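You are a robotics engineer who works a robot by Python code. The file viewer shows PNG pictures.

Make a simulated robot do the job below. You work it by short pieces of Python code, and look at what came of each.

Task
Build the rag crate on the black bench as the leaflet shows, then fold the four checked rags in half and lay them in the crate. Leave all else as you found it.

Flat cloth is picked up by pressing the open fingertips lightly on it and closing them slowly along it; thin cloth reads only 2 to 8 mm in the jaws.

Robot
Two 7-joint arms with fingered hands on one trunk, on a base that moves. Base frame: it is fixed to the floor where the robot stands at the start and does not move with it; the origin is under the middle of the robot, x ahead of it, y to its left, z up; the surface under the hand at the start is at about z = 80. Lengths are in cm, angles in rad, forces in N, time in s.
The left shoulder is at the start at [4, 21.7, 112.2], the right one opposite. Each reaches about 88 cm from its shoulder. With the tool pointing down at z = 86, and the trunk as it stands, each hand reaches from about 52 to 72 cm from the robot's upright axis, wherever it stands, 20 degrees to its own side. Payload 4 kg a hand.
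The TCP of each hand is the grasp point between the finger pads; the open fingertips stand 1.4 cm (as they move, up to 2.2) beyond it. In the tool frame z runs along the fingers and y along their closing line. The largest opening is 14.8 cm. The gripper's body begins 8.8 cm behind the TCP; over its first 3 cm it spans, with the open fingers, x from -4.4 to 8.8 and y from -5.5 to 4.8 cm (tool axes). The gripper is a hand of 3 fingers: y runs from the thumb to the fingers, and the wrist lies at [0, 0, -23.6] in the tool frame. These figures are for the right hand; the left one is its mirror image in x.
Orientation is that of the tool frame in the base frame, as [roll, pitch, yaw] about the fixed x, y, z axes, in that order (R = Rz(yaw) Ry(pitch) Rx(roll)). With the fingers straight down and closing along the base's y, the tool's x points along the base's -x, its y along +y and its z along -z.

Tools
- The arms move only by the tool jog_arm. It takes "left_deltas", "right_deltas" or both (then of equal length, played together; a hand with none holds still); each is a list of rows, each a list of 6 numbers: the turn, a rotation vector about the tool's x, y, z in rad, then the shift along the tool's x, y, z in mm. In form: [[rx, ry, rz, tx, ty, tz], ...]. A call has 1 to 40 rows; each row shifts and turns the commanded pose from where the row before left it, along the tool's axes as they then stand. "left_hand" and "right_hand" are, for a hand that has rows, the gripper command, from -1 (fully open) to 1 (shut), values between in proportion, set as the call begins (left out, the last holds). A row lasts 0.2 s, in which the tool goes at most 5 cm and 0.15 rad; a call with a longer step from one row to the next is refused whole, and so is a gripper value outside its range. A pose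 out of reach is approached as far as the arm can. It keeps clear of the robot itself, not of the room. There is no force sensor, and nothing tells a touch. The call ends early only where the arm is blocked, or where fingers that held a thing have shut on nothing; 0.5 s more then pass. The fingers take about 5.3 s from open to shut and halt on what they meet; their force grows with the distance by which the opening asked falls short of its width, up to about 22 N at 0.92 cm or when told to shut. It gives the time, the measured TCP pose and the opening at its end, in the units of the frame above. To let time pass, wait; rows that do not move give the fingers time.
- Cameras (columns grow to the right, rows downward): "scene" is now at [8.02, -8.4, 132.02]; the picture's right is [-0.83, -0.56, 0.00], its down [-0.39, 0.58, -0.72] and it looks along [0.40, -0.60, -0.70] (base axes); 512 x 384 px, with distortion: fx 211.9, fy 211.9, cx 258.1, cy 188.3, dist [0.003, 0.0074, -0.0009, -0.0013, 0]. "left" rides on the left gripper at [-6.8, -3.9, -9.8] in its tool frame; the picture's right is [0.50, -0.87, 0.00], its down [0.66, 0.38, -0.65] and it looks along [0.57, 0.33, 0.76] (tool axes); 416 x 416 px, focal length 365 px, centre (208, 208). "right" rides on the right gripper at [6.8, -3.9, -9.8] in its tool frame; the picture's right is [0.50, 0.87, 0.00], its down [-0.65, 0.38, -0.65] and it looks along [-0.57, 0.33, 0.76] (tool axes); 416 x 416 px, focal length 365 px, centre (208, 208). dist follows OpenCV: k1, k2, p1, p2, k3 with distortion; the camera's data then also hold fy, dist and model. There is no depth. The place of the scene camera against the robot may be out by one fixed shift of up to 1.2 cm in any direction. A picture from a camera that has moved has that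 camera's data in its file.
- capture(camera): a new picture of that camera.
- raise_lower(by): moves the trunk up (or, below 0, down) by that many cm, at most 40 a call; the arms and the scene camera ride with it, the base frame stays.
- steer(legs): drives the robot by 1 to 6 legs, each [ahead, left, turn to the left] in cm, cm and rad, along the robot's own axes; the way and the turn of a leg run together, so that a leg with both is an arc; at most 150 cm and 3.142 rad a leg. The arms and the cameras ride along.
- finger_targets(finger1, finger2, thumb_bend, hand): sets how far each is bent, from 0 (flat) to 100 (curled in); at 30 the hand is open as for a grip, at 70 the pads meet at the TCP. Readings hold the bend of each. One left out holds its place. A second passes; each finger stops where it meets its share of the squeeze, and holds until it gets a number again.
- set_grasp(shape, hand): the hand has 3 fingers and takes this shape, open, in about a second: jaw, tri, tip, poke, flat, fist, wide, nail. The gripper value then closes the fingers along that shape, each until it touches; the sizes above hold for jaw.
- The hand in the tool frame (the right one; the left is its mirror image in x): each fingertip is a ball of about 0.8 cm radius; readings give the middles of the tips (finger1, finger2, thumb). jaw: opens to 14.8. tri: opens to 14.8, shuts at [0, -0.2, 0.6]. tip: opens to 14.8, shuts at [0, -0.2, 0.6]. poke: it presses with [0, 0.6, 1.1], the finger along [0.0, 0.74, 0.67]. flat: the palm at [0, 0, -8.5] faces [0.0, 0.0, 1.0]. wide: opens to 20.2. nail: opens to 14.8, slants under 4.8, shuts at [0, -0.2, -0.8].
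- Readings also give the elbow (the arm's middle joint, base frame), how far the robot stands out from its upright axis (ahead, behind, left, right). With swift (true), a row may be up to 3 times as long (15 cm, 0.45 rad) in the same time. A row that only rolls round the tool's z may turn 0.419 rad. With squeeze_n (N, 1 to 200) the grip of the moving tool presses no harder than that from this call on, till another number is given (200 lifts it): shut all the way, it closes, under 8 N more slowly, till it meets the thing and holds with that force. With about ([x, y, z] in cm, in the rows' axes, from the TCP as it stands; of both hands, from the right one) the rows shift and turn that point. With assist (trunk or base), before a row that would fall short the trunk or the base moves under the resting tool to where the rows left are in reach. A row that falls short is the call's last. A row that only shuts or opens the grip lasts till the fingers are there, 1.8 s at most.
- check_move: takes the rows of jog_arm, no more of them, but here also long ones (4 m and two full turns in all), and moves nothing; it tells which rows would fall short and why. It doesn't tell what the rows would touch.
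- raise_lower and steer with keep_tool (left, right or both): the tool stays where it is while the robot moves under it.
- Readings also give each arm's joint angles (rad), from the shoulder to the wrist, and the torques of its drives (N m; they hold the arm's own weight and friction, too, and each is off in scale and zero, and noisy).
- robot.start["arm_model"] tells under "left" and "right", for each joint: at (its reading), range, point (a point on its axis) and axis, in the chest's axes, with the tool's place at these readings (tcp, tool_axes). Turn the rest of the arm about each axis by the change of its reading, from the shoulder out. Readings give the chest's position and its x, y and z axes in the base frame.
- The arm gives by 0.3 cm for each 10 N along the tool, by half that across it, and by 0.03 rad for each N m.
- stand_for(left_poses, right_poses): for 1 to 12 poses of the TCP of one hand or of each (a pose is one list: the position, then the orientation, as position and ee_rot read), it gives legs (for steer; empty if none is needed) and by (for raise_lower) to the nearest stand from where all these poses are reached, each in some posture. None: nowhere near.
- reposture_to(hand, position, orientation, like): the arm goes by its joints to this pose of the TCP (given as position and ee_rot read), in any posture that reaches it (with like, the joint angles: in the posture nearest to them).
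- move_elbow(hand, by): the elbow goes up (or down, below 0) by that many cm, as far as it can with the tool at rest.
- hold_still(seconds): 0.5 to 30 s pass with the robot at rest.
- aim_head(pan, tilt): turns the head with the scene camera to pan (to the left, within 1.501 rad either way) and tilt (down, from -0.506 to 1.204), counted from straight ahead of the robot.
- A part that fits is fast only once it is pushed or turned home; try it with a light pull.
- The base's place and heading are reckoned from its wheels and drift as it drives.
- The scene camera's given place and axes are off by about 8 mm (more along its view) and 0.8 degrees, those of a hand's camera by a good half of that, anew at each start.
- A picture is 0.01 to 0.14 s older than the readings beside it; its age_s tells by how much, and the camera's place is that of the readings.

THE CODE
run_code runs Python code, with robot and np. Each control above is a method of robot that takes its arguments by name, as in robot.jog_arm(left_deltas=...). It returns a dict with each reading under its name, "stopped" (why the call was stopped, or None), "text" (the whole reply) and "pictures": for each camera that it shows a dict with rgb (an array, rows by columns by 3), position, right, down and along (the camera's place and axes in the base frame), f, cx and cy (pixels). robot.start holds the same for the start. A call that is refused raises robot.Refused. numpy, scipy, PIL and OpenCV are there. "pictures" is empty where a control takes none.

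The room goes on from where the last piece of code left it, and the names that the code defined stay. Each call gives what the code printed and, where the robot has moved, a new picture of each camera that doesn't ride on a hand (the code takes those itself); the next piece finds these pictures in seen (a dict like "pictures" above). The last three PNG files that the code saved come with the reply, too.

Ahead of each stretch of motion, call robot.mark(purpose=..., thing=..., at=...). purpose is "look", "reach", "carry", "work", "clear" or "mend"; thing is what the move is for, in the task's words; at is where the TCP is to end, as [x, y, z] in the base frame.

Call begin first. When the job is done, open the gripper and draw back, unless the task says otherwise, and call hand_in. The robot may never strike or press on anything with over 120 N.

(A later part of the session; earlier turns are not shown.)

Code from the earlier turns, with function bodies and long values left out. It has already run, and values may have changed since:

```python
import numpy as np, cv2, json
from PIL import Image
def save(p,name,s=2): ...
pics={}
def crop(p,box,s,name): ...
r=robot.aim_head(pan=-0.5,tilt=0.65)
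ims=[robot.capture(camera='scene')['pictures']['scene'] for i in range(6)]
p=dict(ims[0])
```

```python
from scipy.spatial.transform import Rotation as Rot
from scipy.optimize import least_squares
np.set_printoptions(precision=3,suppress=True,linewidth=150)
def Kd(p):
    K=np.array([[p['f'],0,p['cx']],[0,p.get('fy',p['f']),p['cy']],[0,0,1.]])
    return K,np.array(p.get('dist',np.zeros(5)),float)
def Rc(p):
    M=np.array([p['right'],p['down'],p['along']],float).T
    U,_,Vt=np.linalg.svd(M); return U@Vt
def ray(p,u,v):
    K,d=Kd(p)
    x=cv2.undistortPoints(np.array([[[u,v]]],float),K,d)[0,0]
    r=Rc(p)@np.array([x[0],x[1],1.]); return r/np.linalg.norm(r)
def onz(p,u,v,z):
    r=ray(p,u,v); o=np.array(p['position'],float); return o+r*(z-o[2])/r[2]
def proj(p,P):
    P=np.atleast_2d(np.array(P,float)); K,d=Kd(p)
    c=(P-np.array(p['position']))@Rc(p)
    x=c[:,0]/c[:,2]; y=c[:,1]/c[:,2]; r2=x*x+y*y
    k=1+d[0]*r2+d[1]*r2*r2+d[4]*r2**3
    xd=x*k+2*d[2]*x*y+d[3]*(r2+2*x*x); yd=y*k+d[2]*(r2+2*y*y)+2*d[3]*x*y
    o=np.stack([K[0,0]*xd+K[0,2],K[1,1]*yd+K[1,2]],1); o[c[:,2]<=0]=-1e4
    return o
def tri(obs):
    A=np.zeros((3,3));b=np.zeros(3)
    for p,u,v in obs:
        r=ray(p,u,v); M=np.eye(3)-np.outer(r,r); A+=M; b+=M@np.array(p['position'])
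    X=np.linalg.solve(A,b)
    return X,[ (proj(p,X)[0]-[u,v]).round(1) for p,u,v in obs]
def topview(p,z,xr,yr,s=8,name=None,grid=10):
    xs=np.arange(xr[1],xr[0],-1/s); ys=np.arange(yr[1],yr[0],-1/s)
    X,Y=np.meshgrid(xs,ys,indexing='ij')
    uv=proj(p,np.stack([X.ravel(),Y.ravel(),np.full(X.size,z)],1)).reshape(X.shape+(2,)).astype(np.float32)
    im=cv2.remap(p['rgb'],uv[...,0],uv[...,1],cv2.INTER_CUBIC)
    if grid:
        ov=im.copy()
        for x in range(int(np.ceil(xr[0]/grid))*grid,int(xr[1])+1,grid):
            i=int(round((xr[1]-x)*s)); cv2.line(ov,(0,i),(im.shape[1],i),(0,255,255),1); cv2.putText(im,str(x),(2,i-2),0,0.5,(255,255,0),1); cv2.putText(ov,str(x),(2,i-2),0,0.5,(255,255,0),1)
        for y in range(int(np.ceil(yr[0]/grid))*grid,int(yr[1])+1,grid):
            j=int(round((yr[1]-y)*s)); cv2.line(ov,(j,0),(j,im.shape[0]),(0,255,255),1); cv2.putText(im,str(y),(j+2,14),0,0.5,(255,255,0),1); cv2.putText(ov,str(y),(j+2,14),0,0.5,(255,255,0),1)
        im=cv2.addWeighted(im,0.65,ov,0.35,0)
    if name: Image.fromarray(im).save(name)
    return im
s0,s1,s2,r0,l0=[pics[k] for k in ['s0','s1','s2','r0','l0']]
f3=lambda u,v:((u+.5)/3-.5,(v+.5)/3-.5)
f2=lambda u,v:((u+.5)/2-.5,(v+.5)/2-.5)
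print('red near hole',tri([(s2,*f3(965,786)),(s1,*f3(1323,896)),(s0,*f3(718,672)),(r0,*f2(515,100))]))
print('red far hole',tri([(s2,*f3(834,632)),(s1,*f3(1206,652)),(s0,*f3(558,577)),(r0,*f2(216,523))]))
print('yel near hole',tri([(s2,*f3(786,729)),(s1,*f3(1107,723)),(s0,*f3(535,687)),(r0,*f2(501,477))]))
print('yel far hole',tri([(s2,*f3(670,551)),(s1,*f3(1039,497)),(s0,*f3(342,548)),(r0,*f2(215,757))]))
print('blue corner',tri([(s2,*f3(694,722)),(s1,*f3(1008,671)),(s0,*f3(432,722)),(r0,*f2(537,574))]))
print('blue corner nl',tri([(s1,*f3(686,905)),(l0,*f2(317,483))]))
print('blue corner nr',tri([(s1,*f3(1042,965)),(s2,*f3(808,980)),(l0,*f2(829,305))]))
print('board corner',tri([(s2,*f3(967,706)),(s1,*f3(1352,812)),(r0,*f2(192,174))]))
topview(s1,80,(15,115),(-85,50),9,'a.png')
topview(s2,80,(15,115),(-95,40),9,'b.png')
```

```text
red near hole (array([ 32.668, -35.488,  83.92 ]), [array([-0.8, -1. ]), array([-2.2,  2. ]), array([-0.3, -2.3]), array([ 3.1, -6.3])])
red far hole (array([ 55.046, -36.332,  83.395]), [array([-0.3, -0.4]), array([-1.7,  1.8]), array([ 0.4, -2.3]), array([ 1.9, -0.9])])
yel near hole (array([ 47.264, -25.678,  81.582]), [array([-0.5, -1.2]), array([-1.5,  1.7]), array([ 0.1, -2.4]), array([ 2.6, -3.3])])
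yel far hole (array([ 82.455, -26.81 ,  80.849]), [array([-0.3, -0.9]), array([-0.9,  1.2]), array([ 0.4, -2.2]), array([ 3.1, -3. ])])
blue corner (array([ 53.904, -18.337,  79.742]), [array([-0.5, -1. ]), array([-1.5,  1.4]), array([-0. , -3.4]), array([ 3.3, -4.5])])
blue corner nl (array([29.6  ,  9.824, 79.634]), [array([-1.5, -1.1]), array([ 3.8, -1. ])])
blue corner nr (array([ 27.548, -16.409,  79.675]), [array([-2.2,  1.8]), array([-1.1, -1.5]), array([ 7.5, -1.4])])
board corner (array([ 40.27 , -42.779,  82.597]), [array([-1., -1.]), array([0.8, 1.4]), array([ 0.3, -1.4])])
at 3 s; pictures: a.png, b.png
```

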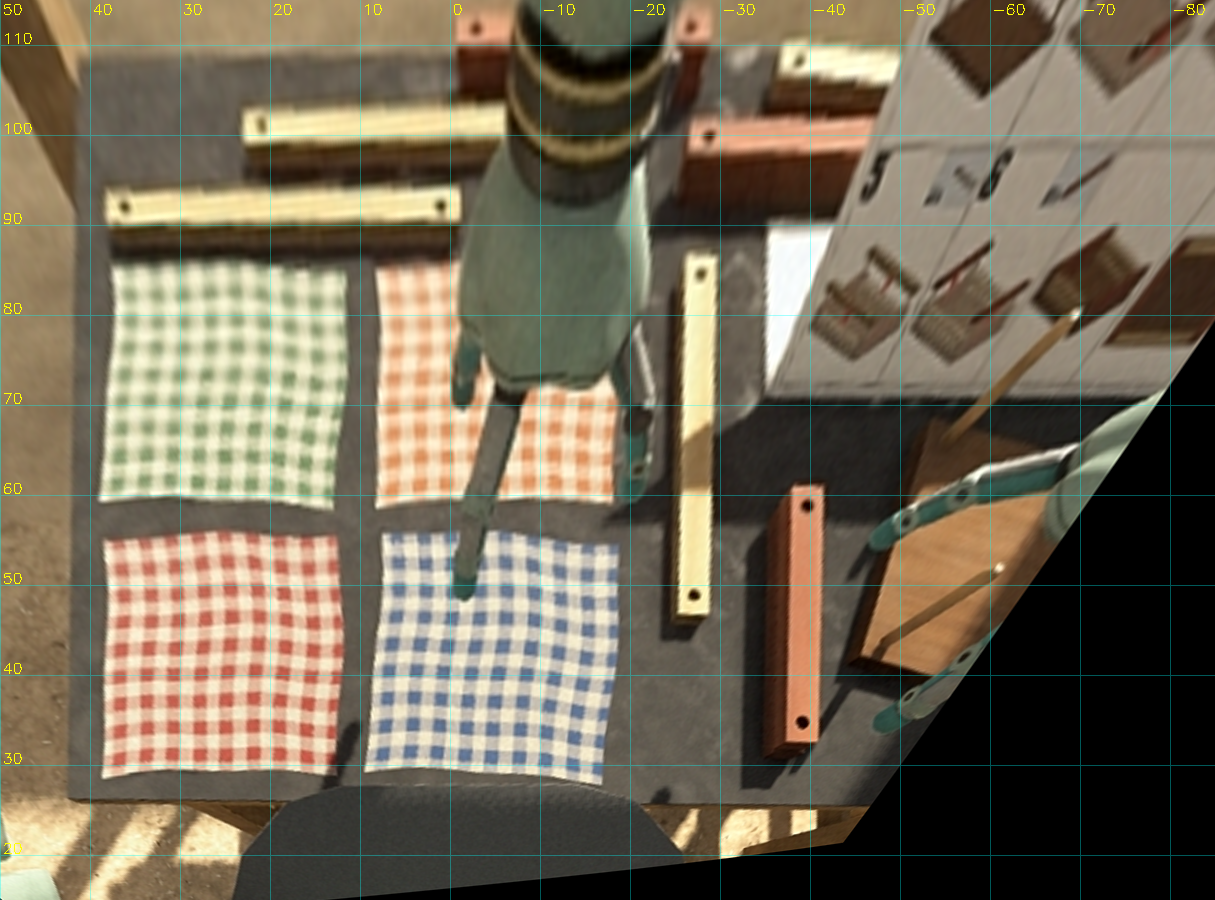

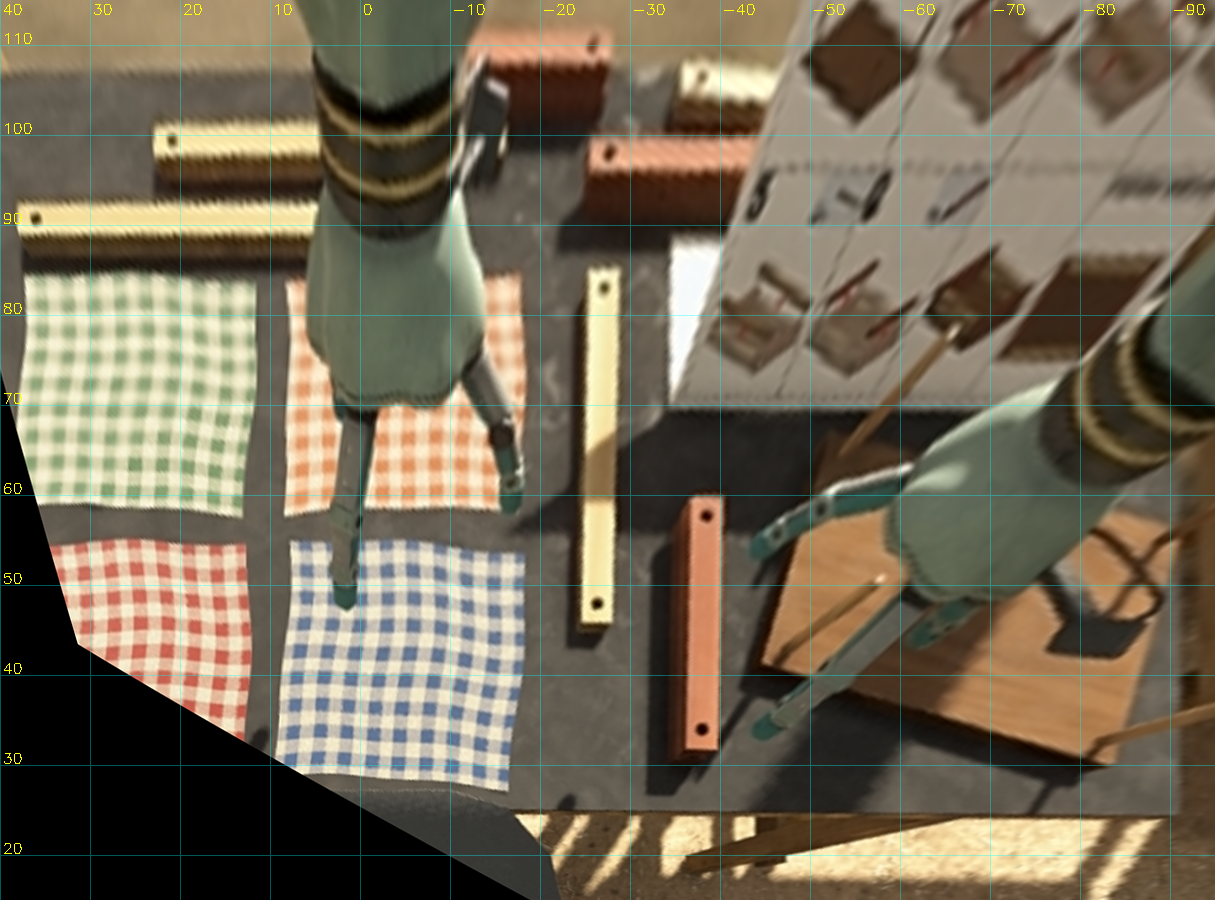

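```python
topview(s1,0,(-20,450),(-250,300),2,'a.png',50)
topview(s2,0,(-50,450),(-350,200),2,'b.png',50)
topview(s0,78,(-60,150),(-260,20),4,'c.png',20)
def rpy(R): return Rot.from_matrix(R).as_euler('xyz')
def Rdown(yaw):  # tool pointing down, start orientation turned by yaw about base z
    return Rot.from_euler('z',yaw).as_matrix()@np.diag([-1.,1,-1])
for name,P,yaw in [('A',[43.8,-35.9,83],0),('Y1',[65,-26.2,81],0),('Y2',[88,18,81],1.57),('Y3',[96,3,81],1.57),('B',[103,-13,83],1.57),('C',[92,-36,83],1.57),('Y4',[103,-54,81],1.57)]:
    for h in ['left','right']:
        try:
            r=robot.stand_for(**{h+'_poses':[list(P)+list(rpy(Rdown(yaw)))]})
            print(name,h,r['text'][:300])
        except Exception as e: print(name,h,e)
```

```text
A left legs: [[7.5, -22.5, 0.0]]
by: -10.0
A right legs: []
by: 0.0
Y1 left legs: [[0.0, -7.5, 0.0], [0.0, 0.0, -1.047]]
by: 0.0
Y1 right legs: [[0.0, 0.0, 0.524]]
by: -10.0
Y2 left legs: [[7.5, 7.5, 0.0], [0.0, 0.0, -1.047]]
by: -20.0
Y2 right legs: [[52.5, 75.0, 0.0]]
by: 0.0
Y3 left legs: None
by: None
Y3 right legs: [[82.5, 75.0, 0.0]]
by: 0.0
B left legs: None
by: None
B right legs: None
by: None
C left legs: None
by: None
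C right legs: None
by: None
Y4 left legs: None
by: None
Y4 right legs: None
by: None
at 3 s; pictures: scene, a.png, b.png, c.png
```

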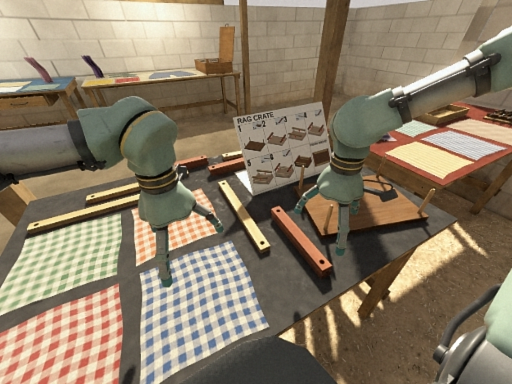

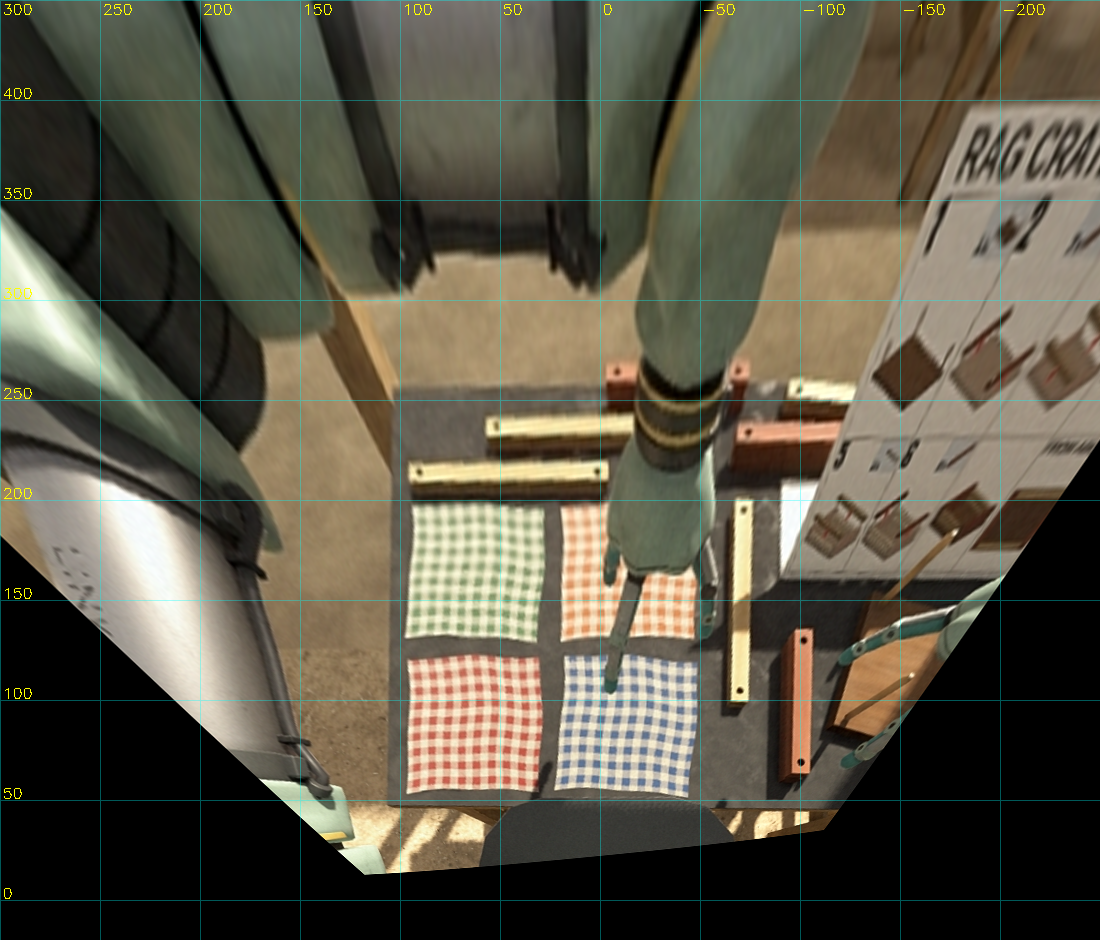

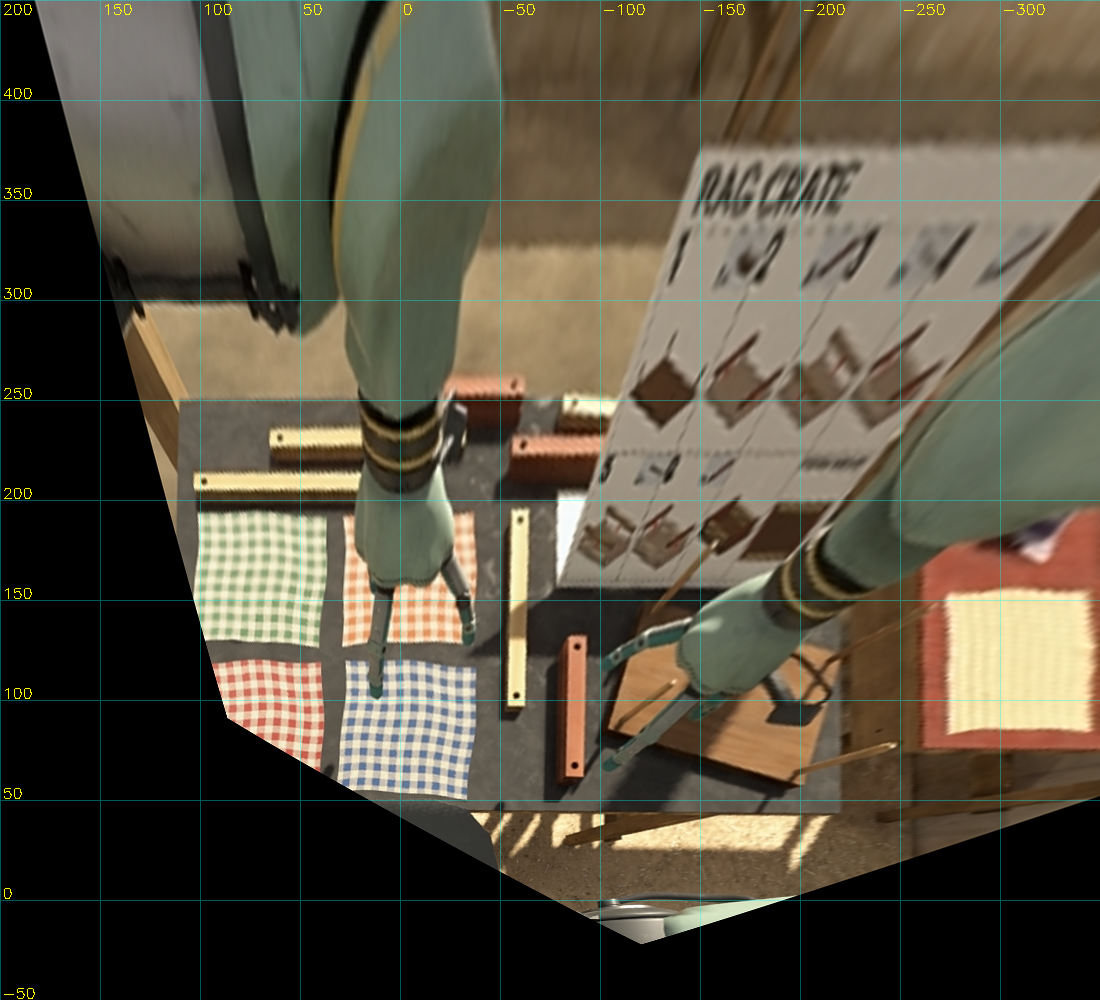

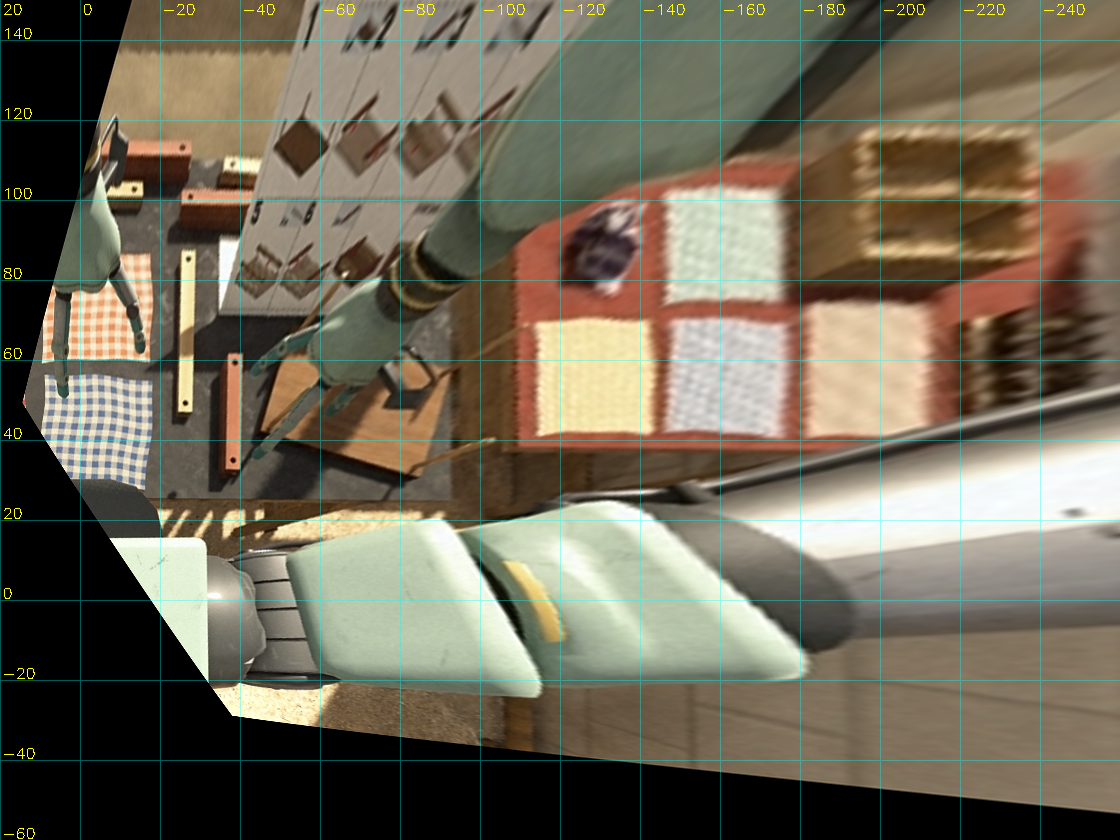

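```python
import time
AM=robot.start['arm_model']
def fk_chest(h,q):
    m=AM[h]; R=np.eye(3); t=np.zeros(3); pts=[]
    for i in range(7):
        a=np.array(m['axis'][i]); a=a/np.linalg.norm(a); p=np.array(m['point'][i])
        pts.append(R@p+t)
        Ri=Rot.from_rotvec(a*(q[i]-m['at'][i])).as_matrix()
        t=R@(p-Ri@p)+t; R=R@Ri
    T=np.array(m['tool_axes']).T; U,_,Vt=np.linalg.svd(T); T=U@Vt
    return R@np.array(m['tcp'])+t, R@T, np.array(pts)
def chest_of(x,y,hd,z): 
    Rz=Rot.from_euler('z',hd).as_matrix(); return np.array([x,y,z])+Rz@[0.45,-0.39,0],Rz
def ik(h,P,R,chest,q0,w=0.02):
    c,Rch=chest; Pc=Rch.T@(np.array(P)-c); Rcq=Rch.T@R
    lo,hi=np.array(AM[h]['range']).T
    q0=np.clip(q0,lo+0.021,hi-0.021)
    def f(q):
        p,r,_=fk_chest(h,q)
        return np.r_[p-Pc,20*Rot.from_matrix(r.T@Rcq).as_rotvec(),w*(q-q0)]
    s=least_squares(f,q0,bounds=(lo+0.02,hi-0.02))
    return s.x,np.linalg.norm(s.fun[:6])
f7=lambda u,v:(255+(u+.5)/7-.5,150+(v+.5)/7-.5)
for n,(u,v) in dict(NL=(492,558),NR=(1153,440),FL=(318,268),FR=(858,188)).items():
    print(n,onz(s2,*f7(u,v),81.4))
print('tips',tri([(s2,*f7(537,386)),(s1,*f3(1478,730))]),tri([(s2,*f7(337,113)),(s1,*f3(1390,540)),(s0,*f3(596,421))]))
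for n,(u,v) in dict(NL=(537,386),NR=(1249,273),FL=(337,113),FR=(918,38)).items():
    print(n,[onz(s2,*f7(u,v),z) for z in (90,91,92)])
print('leaflet TL',[onz(s2,*f3(699,352),z) for z in (100,105,110)],[onz(s1,*f3(1176,290),z) for z in (100,105,110)])
print('leaflet BL',onz(s2,*f3(760,587),79.8),onz(s1,*f3(1127,567),79.8))
print('leaflet TR',[onz(s2,*f3(965,305),z) for z in (100,105,110)])
print(robot.check_move(right_deltas=[[0,0,0.5,50,0,0],[0,0,0,50,0,0]])['text'])
print([a for a in dir(robot) if not a.startswith('_')])
```

```text
NL [ 41.842 -46.087  81.4  ]
NR [ 31.956 -80.446  81.4  ]
FL [ 63.29 -52.59  81.4 ]
FR [ 53.826 -87.004  81.4  ]
tips (array([ 40.458, -43.629,  94.435]), [array([-0.6, -0.9]), array([0.4, 1.4])]) (array([ 61.378, -50.462,  93.352]), [array([-0.2,  0.2]), array([-0.7,  2.1]), array([-0.7, -1.8])])
NL [array([ 43.362, -47.886,  90.   ]), array([ 42.63 , -46.899,  91.   ]), array([ 41.897, -45.912,  92.   ])]
NR [array([ 33.155, -83.421,  90.   ]), array([ 32.659, -81.612,  91.   ]), array([ 32.164, -79.802,  92.   ])]
FL [array([ 65.648, -54.422,  90.   ]), array([ 64.4  , -53.284,  91.   ]), array([ 63.151, -52.145,  92.   ])]
FR [array([ 55.758, -90.502,  90.   ]), array([ 54.739, -88.529,  91.   ]), array([ 53.719, -86.555,  92.   ])]
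leaflet TL [array([102.521, -41.45 , 100.   ]), array([ 88.847, -35.997, 105.   ]), array([ 75.174, -30.544, 110.   ])] [array([105.884, -44.524, 100.   ]), array([ 91.356, -37.487, 105.   ]), array([ 76.828, -30.45 , 110.   ])]
leaflet BL [ 69.881 -34.627  79.8  ] [ 71.614 -35.591  79.8  ]
leaflet TR [array([102.53 , -94.607, 100.   ]), array([ 88.855, -81.148, 105.   ]), array([ 75.18 , -67.689, 110.   ])]
right hand would fall short: row 2 (row 2: joint 4 at its end (1 is at the shoulder); short by 0.4 cm and 0.0 rad; the last pose is in reach with the trunk moved by -5.0 cm; with assist the robot looks for a place from which the rows are in reach)
right fingertips at the last pose, as now bent (base frame): [[21.6, -27.8, 95.2], [34.1, -34.7, 95.2], [21.9, -42.0, 95.2]]
['Refused', 'start']
at 3 s; pictures: scene
```

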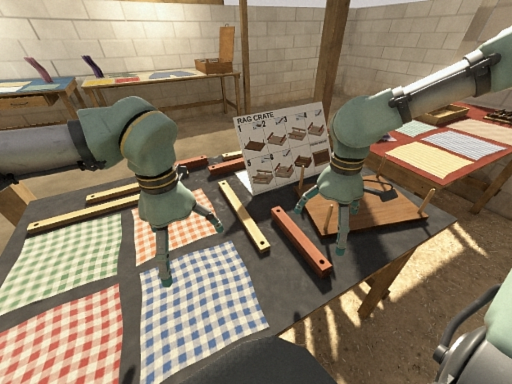

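```python
from scipy.spatial.transform import Slerp
ST={'r':None}
def upd(r): ST['r']=r; return r
def pose(h,r=None):
    r=r or ST['r']; return np.array(r[h+'_position'],float),Rot.from_euler('xyz',r[h+'_ee_rot']).as_matrix()
def yaw_of(R): return np.arctan2(-R[1,0],-R[0,0])
def brief(r=None,hs=('left','right')):
    r=r or ST['r']
    print('t',r['time'],'stopped',r['stopped'],'base',r['robot x, y, heading'],'chest',r['chest position'],'out',r['stands out'])
    for h in hs:
        P,R=pose(h,r); print(' ',h,P,'yaw %.3f'%yaw_of(R),'z-axis',R[:,2],'gap',r[h+'_finger_gap'],'bend',r[h+'_bend'],'\n    tips',r[h+'_fingertips'],'q',r[h+'_joint angles'],'elbow',r[h+'_elbow'])
def dense(p0,way,blend,vmax,wmax):
    Ps=[np.array(p0[0],float)]+[np.array(w[0],float) for w in way]; Rs=Rot.from_matrix([p0[1]]+[w[1] for w in way])
    n=len(Ps); sl=Slerp(np.arange(n),Rs)
    L=[max(np.linalg.norm(Ps[i+1]-Ps[i]),1e-6) for i in range(n-1)]
    lin=lambda u:(Ps[min(int(u),n-2)]*(1-(u-min(int(u),n-2)))+Ps[min(int(u),n-2)+1]*(u-min(int(u),n-2)))
    us=np.linspace(0,n-1,200*(n-1)+1); out=[]
    bl=blend if hasattr(blend,'__len__') else [blend]*n
    for u in us:
        k=int(round(u)); p=lin(u)
        if 0<k<n-1 and bl[k-1]>0:
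            a=min(bl[k-1]/L[k-1],0.5); b=min(bl[k-1]/L[k],0.5)
            if k-a<=u<=k+b:
                t=0.5*(u-(k-a))/a if u<=k else 0.5+0.5*(u-k)/b
                p=(1-t)**2*lin(k-a)+2*t*(1-t)*Ps[k]+t*t*lin(k+b)
        out.append(p)
    out=np.array(out); RR=sl(us)
    ds=np.maximum(np.linalg.norm(np.diff(out,axis=0),axis=1)/vmax,(RR[:-1].inv()*RR[1:]).magnitude()/wmax)+1e-9
    return out,us,sl,np.r_[0,np.cumsum(ds)]
def profile(N,ramp=2):
    w=np.minimum(1,np.minimum(np.arange(1,N+1),np.arange(N,0,-1))/(ramp+1.)); return np.r_[0,np.cumsum(w)]/w.sum(),w.sum()
def to_rows(PP,RR):
    rows=[]
    for i in range(len(PP)-1):
        rows.append([float(x) for x in np.r_[Rot.from_matrix(RR[i].T@RR[i+1]).as_rotvec(),10*RR[i].T@(PP[i+1]-PP[i])]])
    return rows
def plan(ways,v=4.0,w=0.14,blend=4,ramp=2,minN=1):
    D={h:dense(pose(h),ways[h],blend,v,w) for h in ways}
    S=max(d[3][-1] for d in D.values()); N=minN
    while profile(N,ramp)[1]<S: N+=1
    fr=profile(N,ramp)[0]; rows={}
    for h,(out,us,sl,s) in D.items():
        u=np.interp(fr*s[-1],s,us); PP=np.stack([np.interp(u,us,out[:,k]) for k in range(3)],1); RR=sl(np.clip(u,0,us[-1])).as_matrix()
        rows[h+'_deltas']=to_rows(PP,RR)
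    return rows
def check(rows):
    n=len(next(iter(rows.values())))
    t=robot.check_move(**{k:v[:40] for k,v in rows.items()})['text']; return n,t
def go(ways,grip=None,v=4.0,w=0.14,blend=4,ramp=2,minN=1,chk=True,**kw):
    rows=plan(ways,v,w,blend,ramp,minN); n=len(next(iter(rows.values())))
    if chk:
        t=check(rows)[1]
        if 'fall short' in t and 'assist' not in kw: print('NOT MOVED:',t); raise RuntimeError('short')
    g={h+'_hand':x for h,x in (grip or {}).items()}
    for i in range(0,n,40):
        r=upd(robot.jog_arm(**{k:x[i:i+40] for k,x in rows.items()},**g,**kw))
        if r['stopped']: print('STOPPED',r['stopped']); break
    return r
def gval(gap): return float(np.clip(1-2*gap/14.8,-1,1))
def snap(c,name,n=3):
    rs=[robot.capture(camera=c) for i in range(n)]
    p=dict(rs[-1]['pictures'][c]); p['rgb']=np.mean([r['pictures'][c]['rgb'] for r in rs],0).round().astype(np.uint8)
    p['cam']=c; p['state']=ST['r']
    if c!='scene': p['tool']=pose(c)
    pics[name]=p; return p
print('leg',onz(s2,*f3(1095,945),0))
r=robot.capture(camera='right'); print(r.keys())
robot.mark(purpose='reach',thing='red slat',at=[35.3,-37.4,95.6])
r=upd(robot.steer(legs=[[3,-26,0]],keep_tool='both')); brief()
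save(snap('right','r1'),'a.png'); save(snap('scene','s3'),'b.png',3)
```

```text
leg [ 28.807 -85.135   0.   ]
dict_keys(['stopped', 'text', 'taken', 'pictures'])
t 8.4 stopped None base [2.65, -22.28, 0.001] chest [2.96, -22.03, 112.17] out [52.0, 28.0, 51.0, 47.0]
  left [44.8  -3.92 97.49] yaw -0.000 z-axis [-0.002  0.002 -1.   ] gap 14.8 bend [30.0, 30.0, 30.0] 
    tips [[-7.05, 4.08, 0.59], [7.1, 4.1, 0.58], [0.07, -8.18, 0.56]] q [1.929, 0.735, -1.735, 2.056, -1.885, 1.84, -0.86] elbow [33.9, 21.9, 122.0]
  right [ 35.2  -36.44  95.74] yaw 0.002 z-axis [-0.003 -0.    -1.   ] gap 14.8 bend [30.0, 30.0, 30.0] 
    tips [[7.08, 4.09, 0.52], [-7.14, 4.09, 0.61], [0.02, -8.16, 0.62]] q [-0.874, 2.562, 1.021, 2.398, 2.258, -1.281, 0.361] elbow [32.1, -61.5, 131.6]
at 8 s; pictures: scene, a.png, b.png
```

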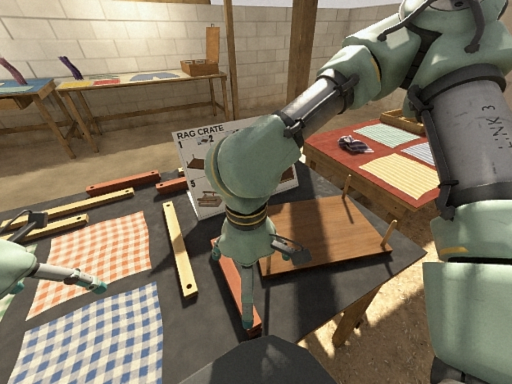

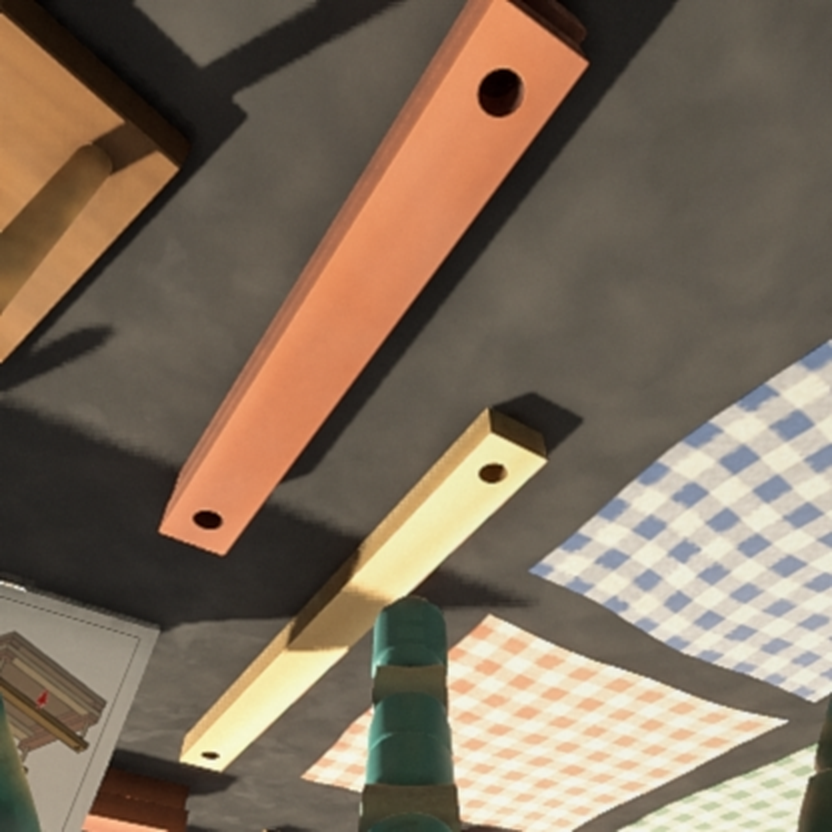

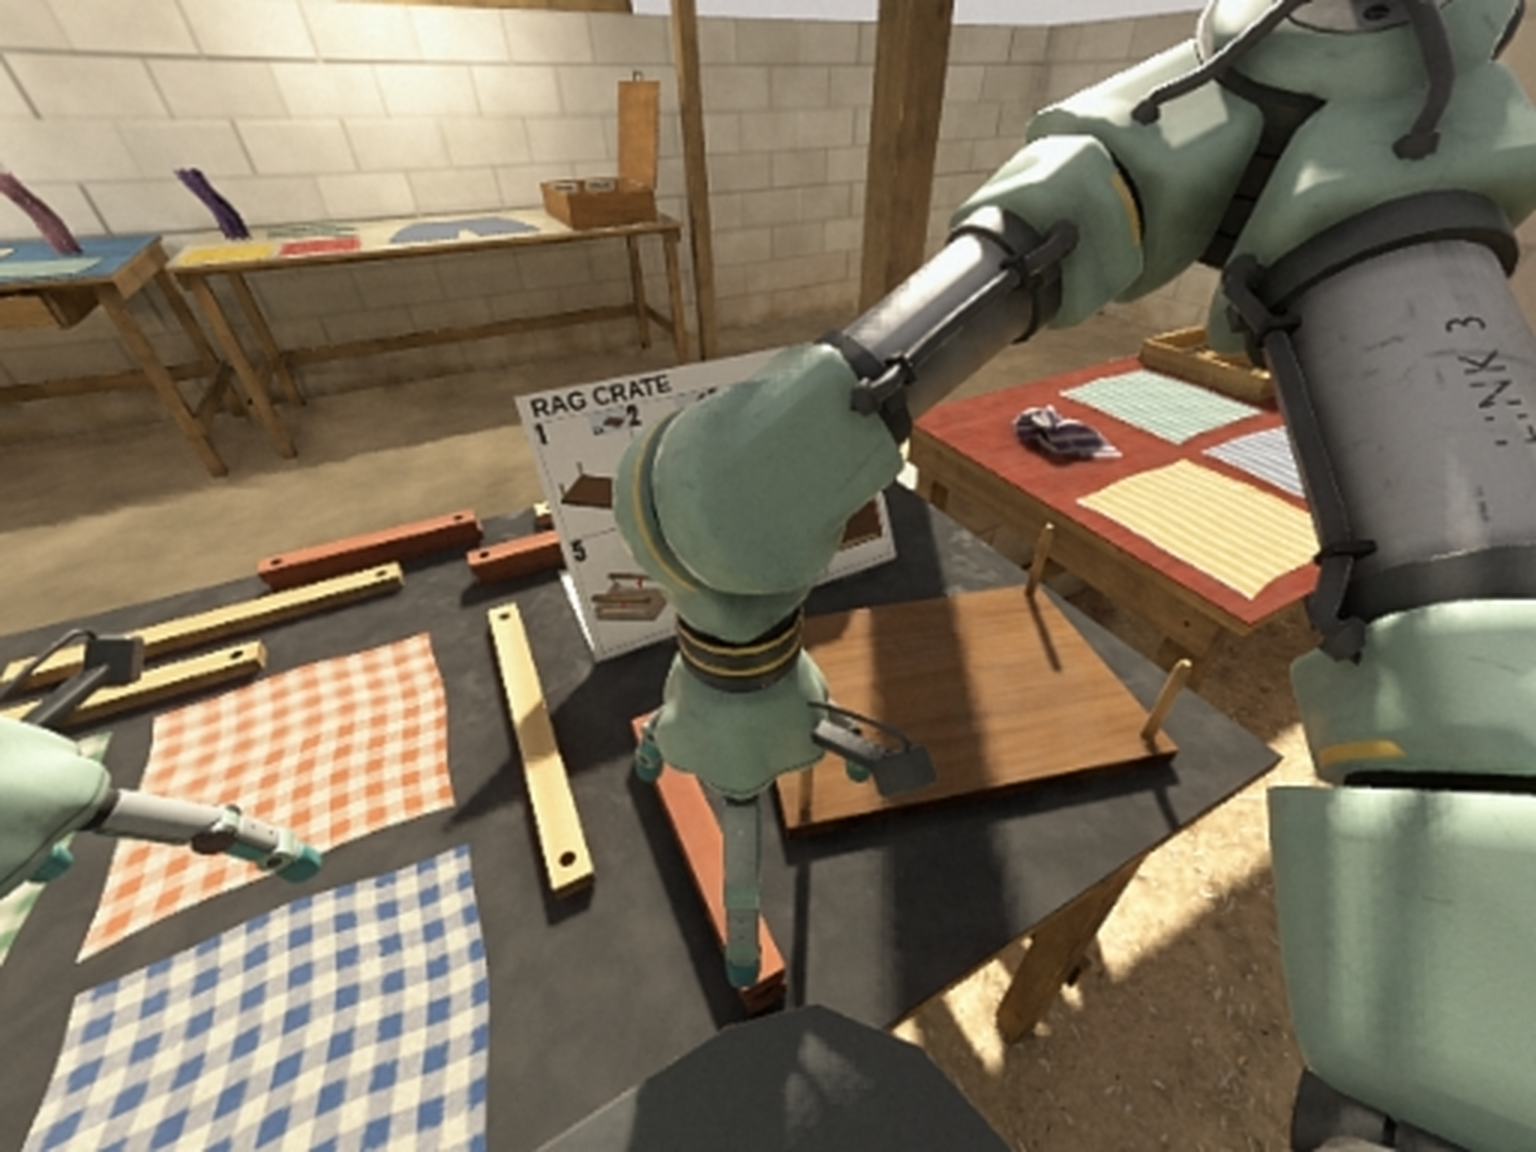

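```python
from scipy.ndimage import map_coordinates, gaussian_filter
def hole_pts(p,u,v,rmax=16,n=48):
    g=p['rgb'].astype(float)[...,:2].mean(2)
    c=np.array([u,v],float)
    for it in range(3):
        pts=[]
        for a in np.linspace(0,2*np.pi,n,endpoint=False):
            rr=np.arange(0.5,rmax,0.1); d=np.array([np.cos(a),np.sin(a)])
            prof=map_coordinates(g,[c[1]+rr*d[1],c[0]+rr*d[0]],order=3,mode='nearest')
            gr=np.gradient(gaussian_filter(prof,5)); k=np.argmax(gr); pts.append(c+rr[k]*d)
        pts=np.array(pts,np.float32); e=cv2.fitEllipse(pts); c=np.array(e[0])
    return pts,e
r1=pics['r1']; s3=pics['s3']
for p,l in [(r0,[(515,100,16),(216,523,10),(501,477,10)]),(r1,[(500,92,16),(208,519,10),(492,473,10)])]:
    for u,v,rm in l:
        pts,e=hole_pts(p,*f2(u,v),rm); print(np.round(e[0],2),np.round(e[1],2),[onz(p,*e[0],z) for z in (81.7,83.6)])
print('leaflet TL',tri([(s2,*f3(699,352)),(s1,*f3(1176,290)),(s3,*f3(514,396))]))
print('NR tip',tri([(s2,*f3(1298,568)),(s3,*f3(1184,663)),(s0,*f3(930,399))]))
print('FR tip',tri([(s2,*f7(918,38)),(s3,*f3(1049,525)),(s0,*f3(812,340))]))
print('NR base',tri([(s2,*f7(1153,440)),(s3,*f3(1149,735))]))
print('blue c',tri([(s2,*f3(694,722)),(s3,*f3(469,845))]),onz(r0,*f2(537,574),79.9),onz(r1,*f2(531,571),79.9))
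for n,(u,v) in dict(B1=(271,564),B2=(458,517),C1=(484,554)).items(): print(n,onz(s3,*f3(u,v),83.5))
for n,(u,v) in dict(Y3r=(384,573),Y2r=(236,656)).items(): print(n,onz(s3,*f3(u,v),81.7))
rows=plan({'right':[([40.5,-35.0,93.5],Rdown(-0.02)),([43.8,-34.3,89],Rdown(-0.03)),([43.8,-34.3,84],Rdown(-0.03))]})
print(check(rows))
```

```text
[256.67  49.87] [21.54 24.77] [array([ 33.517, -34.864,  81.7  ]), array([ 33.123, -35.378,  83.6  ])]
[108.01 261.47] [ 8.98 14.52] [array([ 57.316, -36.033,  81.7  ]), array([ 55.019, -36.454,  83.6  ])]
[250.21 238.29] [ 9.53 13.56] [array([ 47.659, -25.715,  81.7  ]), array([ 46.134, -26.96 ,  83.6  ])]
[249.63  46.06] [21.7  24.81] [array([ 33.358, -34.461,  81.7  ]), array([ 32.966, -34.931,  83.6  ])]
[103.43 259.53] [ 9.04 14.54] [array([ 57.091, -35.566,  81.7  ]), array([ 54.811, -35.948,  83.6  ])]
[245.97 236.25] [ 9.65 14.02] [array([ 47.423, -25.264,  81.7  ]), array([ 45.912, -26.465,  83.6  ])]
leaflet TL (array([ 82.535, -33.396, 107.487]), [array([-0.3, -0.5]), array([-0.2,  1.9]), array([-0.4, -1.1])])
NR tip (array([ 31.369, -76.973,  92.988]), [array([-0.2,  1.1]), array([-0. , -0.1]), array([-0.1, -0.9])])
FR tip (array([ 51.915, -82.937,  93.247]), [array([-0.7,  1.3]), array([0.3, 0.5]), array([-0.1, -1.6])])
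NR base (array([ 30.723, -76.1  ,  84.386]), [array([0.2, 0.1]), array([-0.2, -0.2])])
blue c (array([ 51.994, -17.903,  81.383]), [array([0.2, 0.5]), array([-0.2, -0.6])]) [ 54.605 -18.304  79.9  ] [ 54.291 -17.833  79.9  ]
B1 [102.315  -1.567  83.5  ]
B2 [102.918 -23.874  83.5  ]
C1 [ 91.831 -25.7    83.5  ]
Y3r [ 96.363 -13.559  81.7  ]
Y2r [87.385  1.498 81.7  ]
(7, 'right hand would fall short: row 4, 5, 6, 7 (row 4: joint 1, 2 at its end (1 is at the shoulder); short by 2.3 cm and 0.0 rad; another posture of the arm reaches the last pose; with assist the robot looks for a place from which the rows are in reach)\nright fingertips at the last pose, as now bent (base frame): [[36.7, -30.0, 83.5], [50.9, -30.5, 83.5], [43.4, -42.5, 83.5]]')
at 8 s; pictures: scene
```

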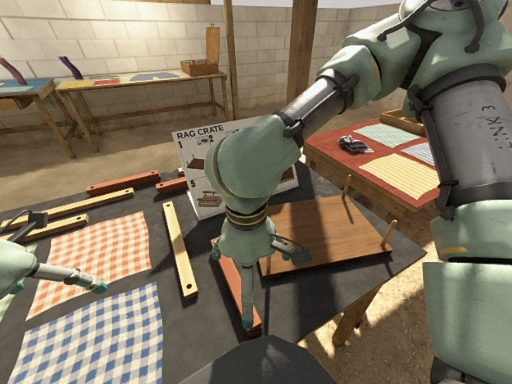

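```python
def chest_now(r=None):
    r=r or ST['r']; return np.array(r['chest position'],float),np.array(r['chest axes'],float).T
def fk(h,q,ch=None):
    c,R=ch or chest_now(); p,r,pts=fk_chest(h,q); return c+R@p,R@r,c+pts@R.T
qr=np.array(ST['r']['right_joint angles']); print(fk('right',qr)[:2])
ch=chest_now()
qa,e=ik('right',[37,-36.4,104],Rdown(0),ch,qr); print('lift',qa,e)
for like in ([1.5,0.7,1.5,1.9,1.6,1.8,0.8],[1.5,0.7,1.5,1.9,-1.0,-1.6,0.0],[1.6,0.7,1.6,2.0,2.3,-1.3,0.3],[1.6,0.7,-1.6,2.0,2.3,-1.3,0.3]):
    print('like',like)
    q=np.array(like)
    for P,yaw in [([38,-45,104],-0.6),([43.8,-34.3,84],-0.04),([52.5,-47,96],-0.29),([52.5,-47,83],-0.29),([42.8,-80,96],-0.29),([42.8,-80,83],-0.29),([65,-25,82],-0.03),([58,-67,96],1.28),([37,-61,96],1.28),([37,-61,85],1.28)]:
        q,e=ik('right',P,Rdown(yaw),ch,q); print('  ',P,yaw,q,'%.2f'%e,fk('right',q)[2][3])
```

```text
(array([ 34.867, -36.233,  96.005]), array([[-1.   , -0.001,  0.002],
       [-0.001,  1.   , -0.001],
       [-0.002, -0.001, -1.   ]]))
lift [-0.73   2.535  1.088  2.223  2.588 -1.477  0.205] 1.7478134334298637e-05
like [1.5, 0.7, 1.5, 1.9, 1.6, 1.8, 0.8]
   [38, -45, 104] -0.6 [ 1.75  -0.381  1.231  2.219 -0.128  2.842 -1.027] 9.56 [ 40.748 -32.445 119.475]
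   [43.8, -34.3, 84] -0.04 [ 2.06  -0.381  2.546  1.968  1.02   1.262 -0.008] 9.42 [ 38.177 -31.373 126.296]
   [52.5, -47, 96] -0.29 [ 2.3   -0.381  2.524  1.735  0.559  1.148  0.754] 0.00 [ 33.926 -31.413 133.458]
   [52.5, -47, 83] -0.29 [ 2.032 -0.371  2.546  1.745  0.898  0.908  0.653] 0.00 [ 38.672 -31.726 125.445]
   [42.8, -80, 96] -0.29 [2.248 0.304 2.167 1.475 0.367 1.187 0.24 ] 0.00 [ 34.211 -56.696 132.367]
   [42.8, -80, 83] -0.29 [2.028 0.405 2.342 1.485 0.6   0.909 0.23 ] 0.00 [ 36.851 -59.775 124.904]
   [65, -25, 82] -0.03 [ 1.585 -0.381  2.546  0.337  0.135  1.646  1.293] 1.80 [ 41.089 -31.404 110.28 ]
   [58, -67, 96] 1.28 [ 2.164  0.169  2.546  1.176  0.102  1.275 -0.774] 0.00 [ 37.569 -51.2   130.209]
   [37, -61, 96] 1.28 [ 2.614  0.089  2.538  2.181  0.315  0.603 -0.848] 0.00 [ 26.95  -48.326 142.347]
   [37, -61, 85] 1.28 [ 2.272  0.105  2.546  2.202  1.133  0.469 -1.534] 0.00 [ 35.769 -48.915 133.729]
like [1.5, 0.7, 1.5, 1.9, -1.0, -1.6, 0.0]
   [38, -45, 104] -0.6 [ 2.718 -0.381  2.546  2.191 -2.049 -1.173 -1.633] 2.70 [ 23.013 -31.357 142.708]
   [43.8, -34.3, 84] -0.04 [ 2.06  -0.381  2.546  1.968 -1.421 -1.262 -2.449] 9.42 [ 38.177 -31.373 126.297]
   [52.5, -47, 96] -0.29 [ 2.3   -0.381  2.524  1.735 -1.956 -1.148 -1.761] 0.00 [ 33.926 -31.413 133.458]
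   [52.5, -47, 83] -0.29 [ 2.032 -0.371  2.546  1.745 -1.764 -0.908 -2.009] 0.00 [ 38.672 -31.726 125.444]
   [42.8, -80, 96] -0.29 [ 2.209  0.28   2.117  1.475 -2.033 -1.233 -2.285] 0.00 [ 35.128 -55.95  131.542]
   [42.8, -80, 83] -0.29 [ 1.979  0.363  2.275  1.485 -1.924 -0.983 -2.479] 0.00 [ 37.926 -58.53  123.771]
   [65, -25, 82] -0.03 [ 1.585 -0.381  2.546  0.337 -2.017 -1.646 -0.86 ] 1.80 [ 41.089 -31.404 110.278]
   [58, -67, 96] 1.28 [ 2.081  0.192  2.546  0.966 -2.292 -1.51  -2.982] 2.35 [ 38.784 -52.042 127.472]
   [37, -61, 96] 1.28 [ 2.552  0.053  2.546  1.966 -2.73  -0.955 -2.982] 8.14 [ 28.846 -46.998 141.162]
   [37, -61, 85] 1.28 [ 2.119 -0.085  2.546  1.814 -2.538 -0.898 -2.982] 10.99 [ 39.032 -41.978 129.19 ]
like [1.6, 0.7, 1.6, 2.0, 2.3, -1.3, 0.3]
   [38, -45, 104] -0.6 [ 2.947  0.396  2.546  2.493  2.842 -0.158 -1.286] 19.05 [ 15.406 -59.049 144.263]
   [43.8, -34.3, 84] -0.04 [ 2.917  1.449  2.546  2.493  2.842  0.267 -2.604] 24.28 [  9.638 -79.929 114.492]
   [52.5, -47, 96] -0.29 [ 2.3   -0.381  2.524  1.735  0.559  1.148  0.754] 0.00 [ 33.926 -31.413 133.458]
   [52.5, -47, 83] -0.29 [ 2.032 -0.371  2.546  1.745  0.898  0.908  0.653] 0.00 [ 38.672 -31.726 125.445]
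   [42.8, -80, 96] -0.29 [2.248 0.304 2.167 1.475 0.367 1.187 0.24 ] 0.00 [ 34.211 -56.696 132.367]
   [42.8, -80, 83] -0.29 [2.028 0.405 2.342 1.485 0.6   0.909 0.23 ] 0.00 [ 36.851 -59.775 124.904]
   [65, -25, 82] -0.03 [ 1.585 -0.381  2.546  0.337  0.135  1.646  1.293] 1.80 [ 41.089 -31.404 110.28 ]
   [58, -67, 96] 1.28 [ 2.164  0.169  2.546  1.176  0.102  1.275 -0.774] 0.00 [ 37.569 -51.2   130.209]
   [37, -61, 96] 1.28 [ 2.614  0.089  2.538  2.181  0.315  0.603 -0.848] 0.00 [ 26.95  -48.326 142.347]
   [37, -61, 85] 1.28 [ 2.272  0.105  2.546  2.202  1.133  0.469 -1.534] 0.00 [ 35.769 -48.915 133.729]
like [1.6, 0.7, -1.6, 2.0, 2.3, -1.3, 0.3]
   [38, -45, 104] -0.6 [ 2.288  0.9   -1.916  2.215  2.628 -1.821  0.826] 0.00 [ 26.045 -70.26  127.963]
   [43.8, -34.3, 84] -0.04 [ 1.653  0.579 -1.843  2.073  1.995 -1.595  0.435] 0.00 [ 38.69  -60.977 114.162]
   [52.5, -47, 96] -0.29 [ 1.885  0.788 -1.808  1.735  2.37  -1.844  0.219] 0.00 [ 33.261 -67.265 120.258]
   [52.5, -47, 83] -0.29 [ 1.605  0.792 -1.809  1.745  2.042 -1.618  0.155] 0.00 [ 34.329 -67.373 112.573]
   [42.8, -80, 96] -0.29 [ 1.851  1.405 -1.672  1.475  2.365 -2.178 -0.446] 0.00 [ 15.323 -78.987 114.554]
   [42.8, -80, 83] -0.29 [ 1.576  1.41  -1.768  1.485  2.087 -1.65  -0.71 ] 0.00 [ 15.364 -79.046 111.815]
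   [65, -25, 82] -0.03 [ 1.527  0.035 -1.769  0.8    2.186 -1.673 -0.274] 0.00 [ 43.085 -41.752 110.082]
   [58, -67, 96] 1.28 [ 1.624  0.925 -1.406  1.176  2.309 -2.217 -1.814] 0.00 [ 30.867 -70.829 114.128]
   [37, -61, 96] 1.28 [ 1.713  1.384 -1.466  2.181  2.503 -2.184 -1.269] 0.00 [ 16.175 -78.794 114.05 ]
   [37, -61, 85] 1.28 [ 1.435  1.399 -1.556  2.202  2.043 -1.795 -1.483] 0.00 [ 15.732 -78.937 111.16 ]
at 8 s; pictures: none, as the robot has not moved
```

```python
qb,e=ik('right',[38,-43,104],Rdown(-0.5),ch,np.array([1.9,0.9,-1.7,2.2,2.6,-1.8,0.8])); print(qb,e)
for t in np.linspace(0,1,11):
    P,R,pts=fk('right',qa*(1-t)+qb*t); print('%.1f'%t,P,R[:,2],pts[3])
```

```text
[ 2.13   0.866 -1.709  2.216  2.661 -1.936  0.889] 6.871971920214899e-06
0.0 [ 37.001 -36.4   104.   ] [ 0.  0. -1.] [ 28.638 -62.043 134.902]
0.1 [ 38.316 -45.654 107.405] [ 0.099 -0.032 -0.995] [ 20.332 -67.377 136.429]
0.2 [ 37.027 -53.072 109.068] [ 0.158  0.007 -0.987] [ 12.727 -72.038 134.423]
0.3 [ 35.034 -57.632 108.369] [ 0.194  0.109 -0.975] [  7.308 -75.783 129.592]
0.4 [ 33.88  -58.946 106.069] [ 0.209  0.249 -0.946] [  5.081 -78.415 123.273]
0.5 [ 34.065 -57.308 103.541] [ 0.188  0.387 -0.903] [  6.321 -79.805 117.135]
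0.6 [ 35.113 -53.606 101.862] [ 0.126  0.483 -0.866] [ 10.492 -79.909 112.782]
0.7 [ 36.211 -49.101 101.326] [ 0.039  0.502 -0.864] [ 16.38  -78.769 111.377]
0.8 [ 36.909 -45.144 101.621] [-0.033  0.425 -0.905] [ 22.394 -76.503 113.384]
0.9 [ 37.365 -42.88  102.433] [-0.052  0.25  -0.967] [ 26.945 -73.285 118.492]
1.0 [ 38.001 -43.    104.   ] [-0.  0. -1.] [ 28.78  -69.321 125.74 ]
at 8 s; pictures: none, as the robot has not moved
```

```python
robot.mark(purpose='reach',thing='red slat',at=[38,-43,103])
go({'right':[([36.5,-36.4,103],Rdown(0))]},grip={'right':gval(7.8)})
brief(hs=['right'])
save(snap('right','r2'),'a.png')
r=upd(robot.reposture_to(hand='right',position=[38,-43,103],orientation=list(rpy(Rdown(-0.5))),like=[float(x) for x in qb]))
brief()
save(snap('right','r3'),'b.png'); save(snap('scene','s4'),'c.png',3)
```

```text
t 10.5 stopped None base [2.66, -22.27, 0.001] chest [2.93, -22.05, 112.15] out [52.0, 28.0, 51.0, 48.0]
  right [ 36.43 -36.43 103.09] yaw 0.002 z-axis [-0.003 -0.    -1.   ] gap 7.77 bend [49.0, 49.0, 49.0] 
    tips [[4.07, 2.28, 0.58], [-4.0, 2.21, 0.63], [-0.03, -4.68, 0.63]] q [-0.716, 2.545, 1.07, 2.264, 2.564, -1.429, 0.215] elbow [28.4, -62.0, 135.2]
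t 16.6 stopped None base [2.66, -22.27, 0.001] chest [2.93, -22.07, 112.14] out [52.0, 28.0, 51.0, 54.0]
  left [44.79 -3.96 97.52] yaw 0.002 z-axis [-0.     0.002 -1.   ] gap 14.8 bend [30.0, 30.0, 30.0] 
    tips [[-7.05, 4.08, 0.59], [7.1, 4.1, 0.58], [0.07, -8.18, 0.56]] q [1.936, 0.733, -1.744, 2.056, -1.88, 1.833, -0.859] elbow [33.8, 21.9, 122.1]
  right [ 38.01 -43.03 102.94] yaw -0.500 z-axis [-0.003  0.003 -1.   ] gap 7.8 bend [49.0, 49.0, 49.0] 
    tips [[4.05, 2.37, 0.61], [-4.12, 2.32, 0.59], [-0.03, -4.68, 0.63]] q [2.119, 0.867, -1.714, 2.243, 2.634, -1.911, 0.895] elbow [28.9, -69.6, 125.4]
at 17 s; pictures: scene, a.png, b.png, c.png
```

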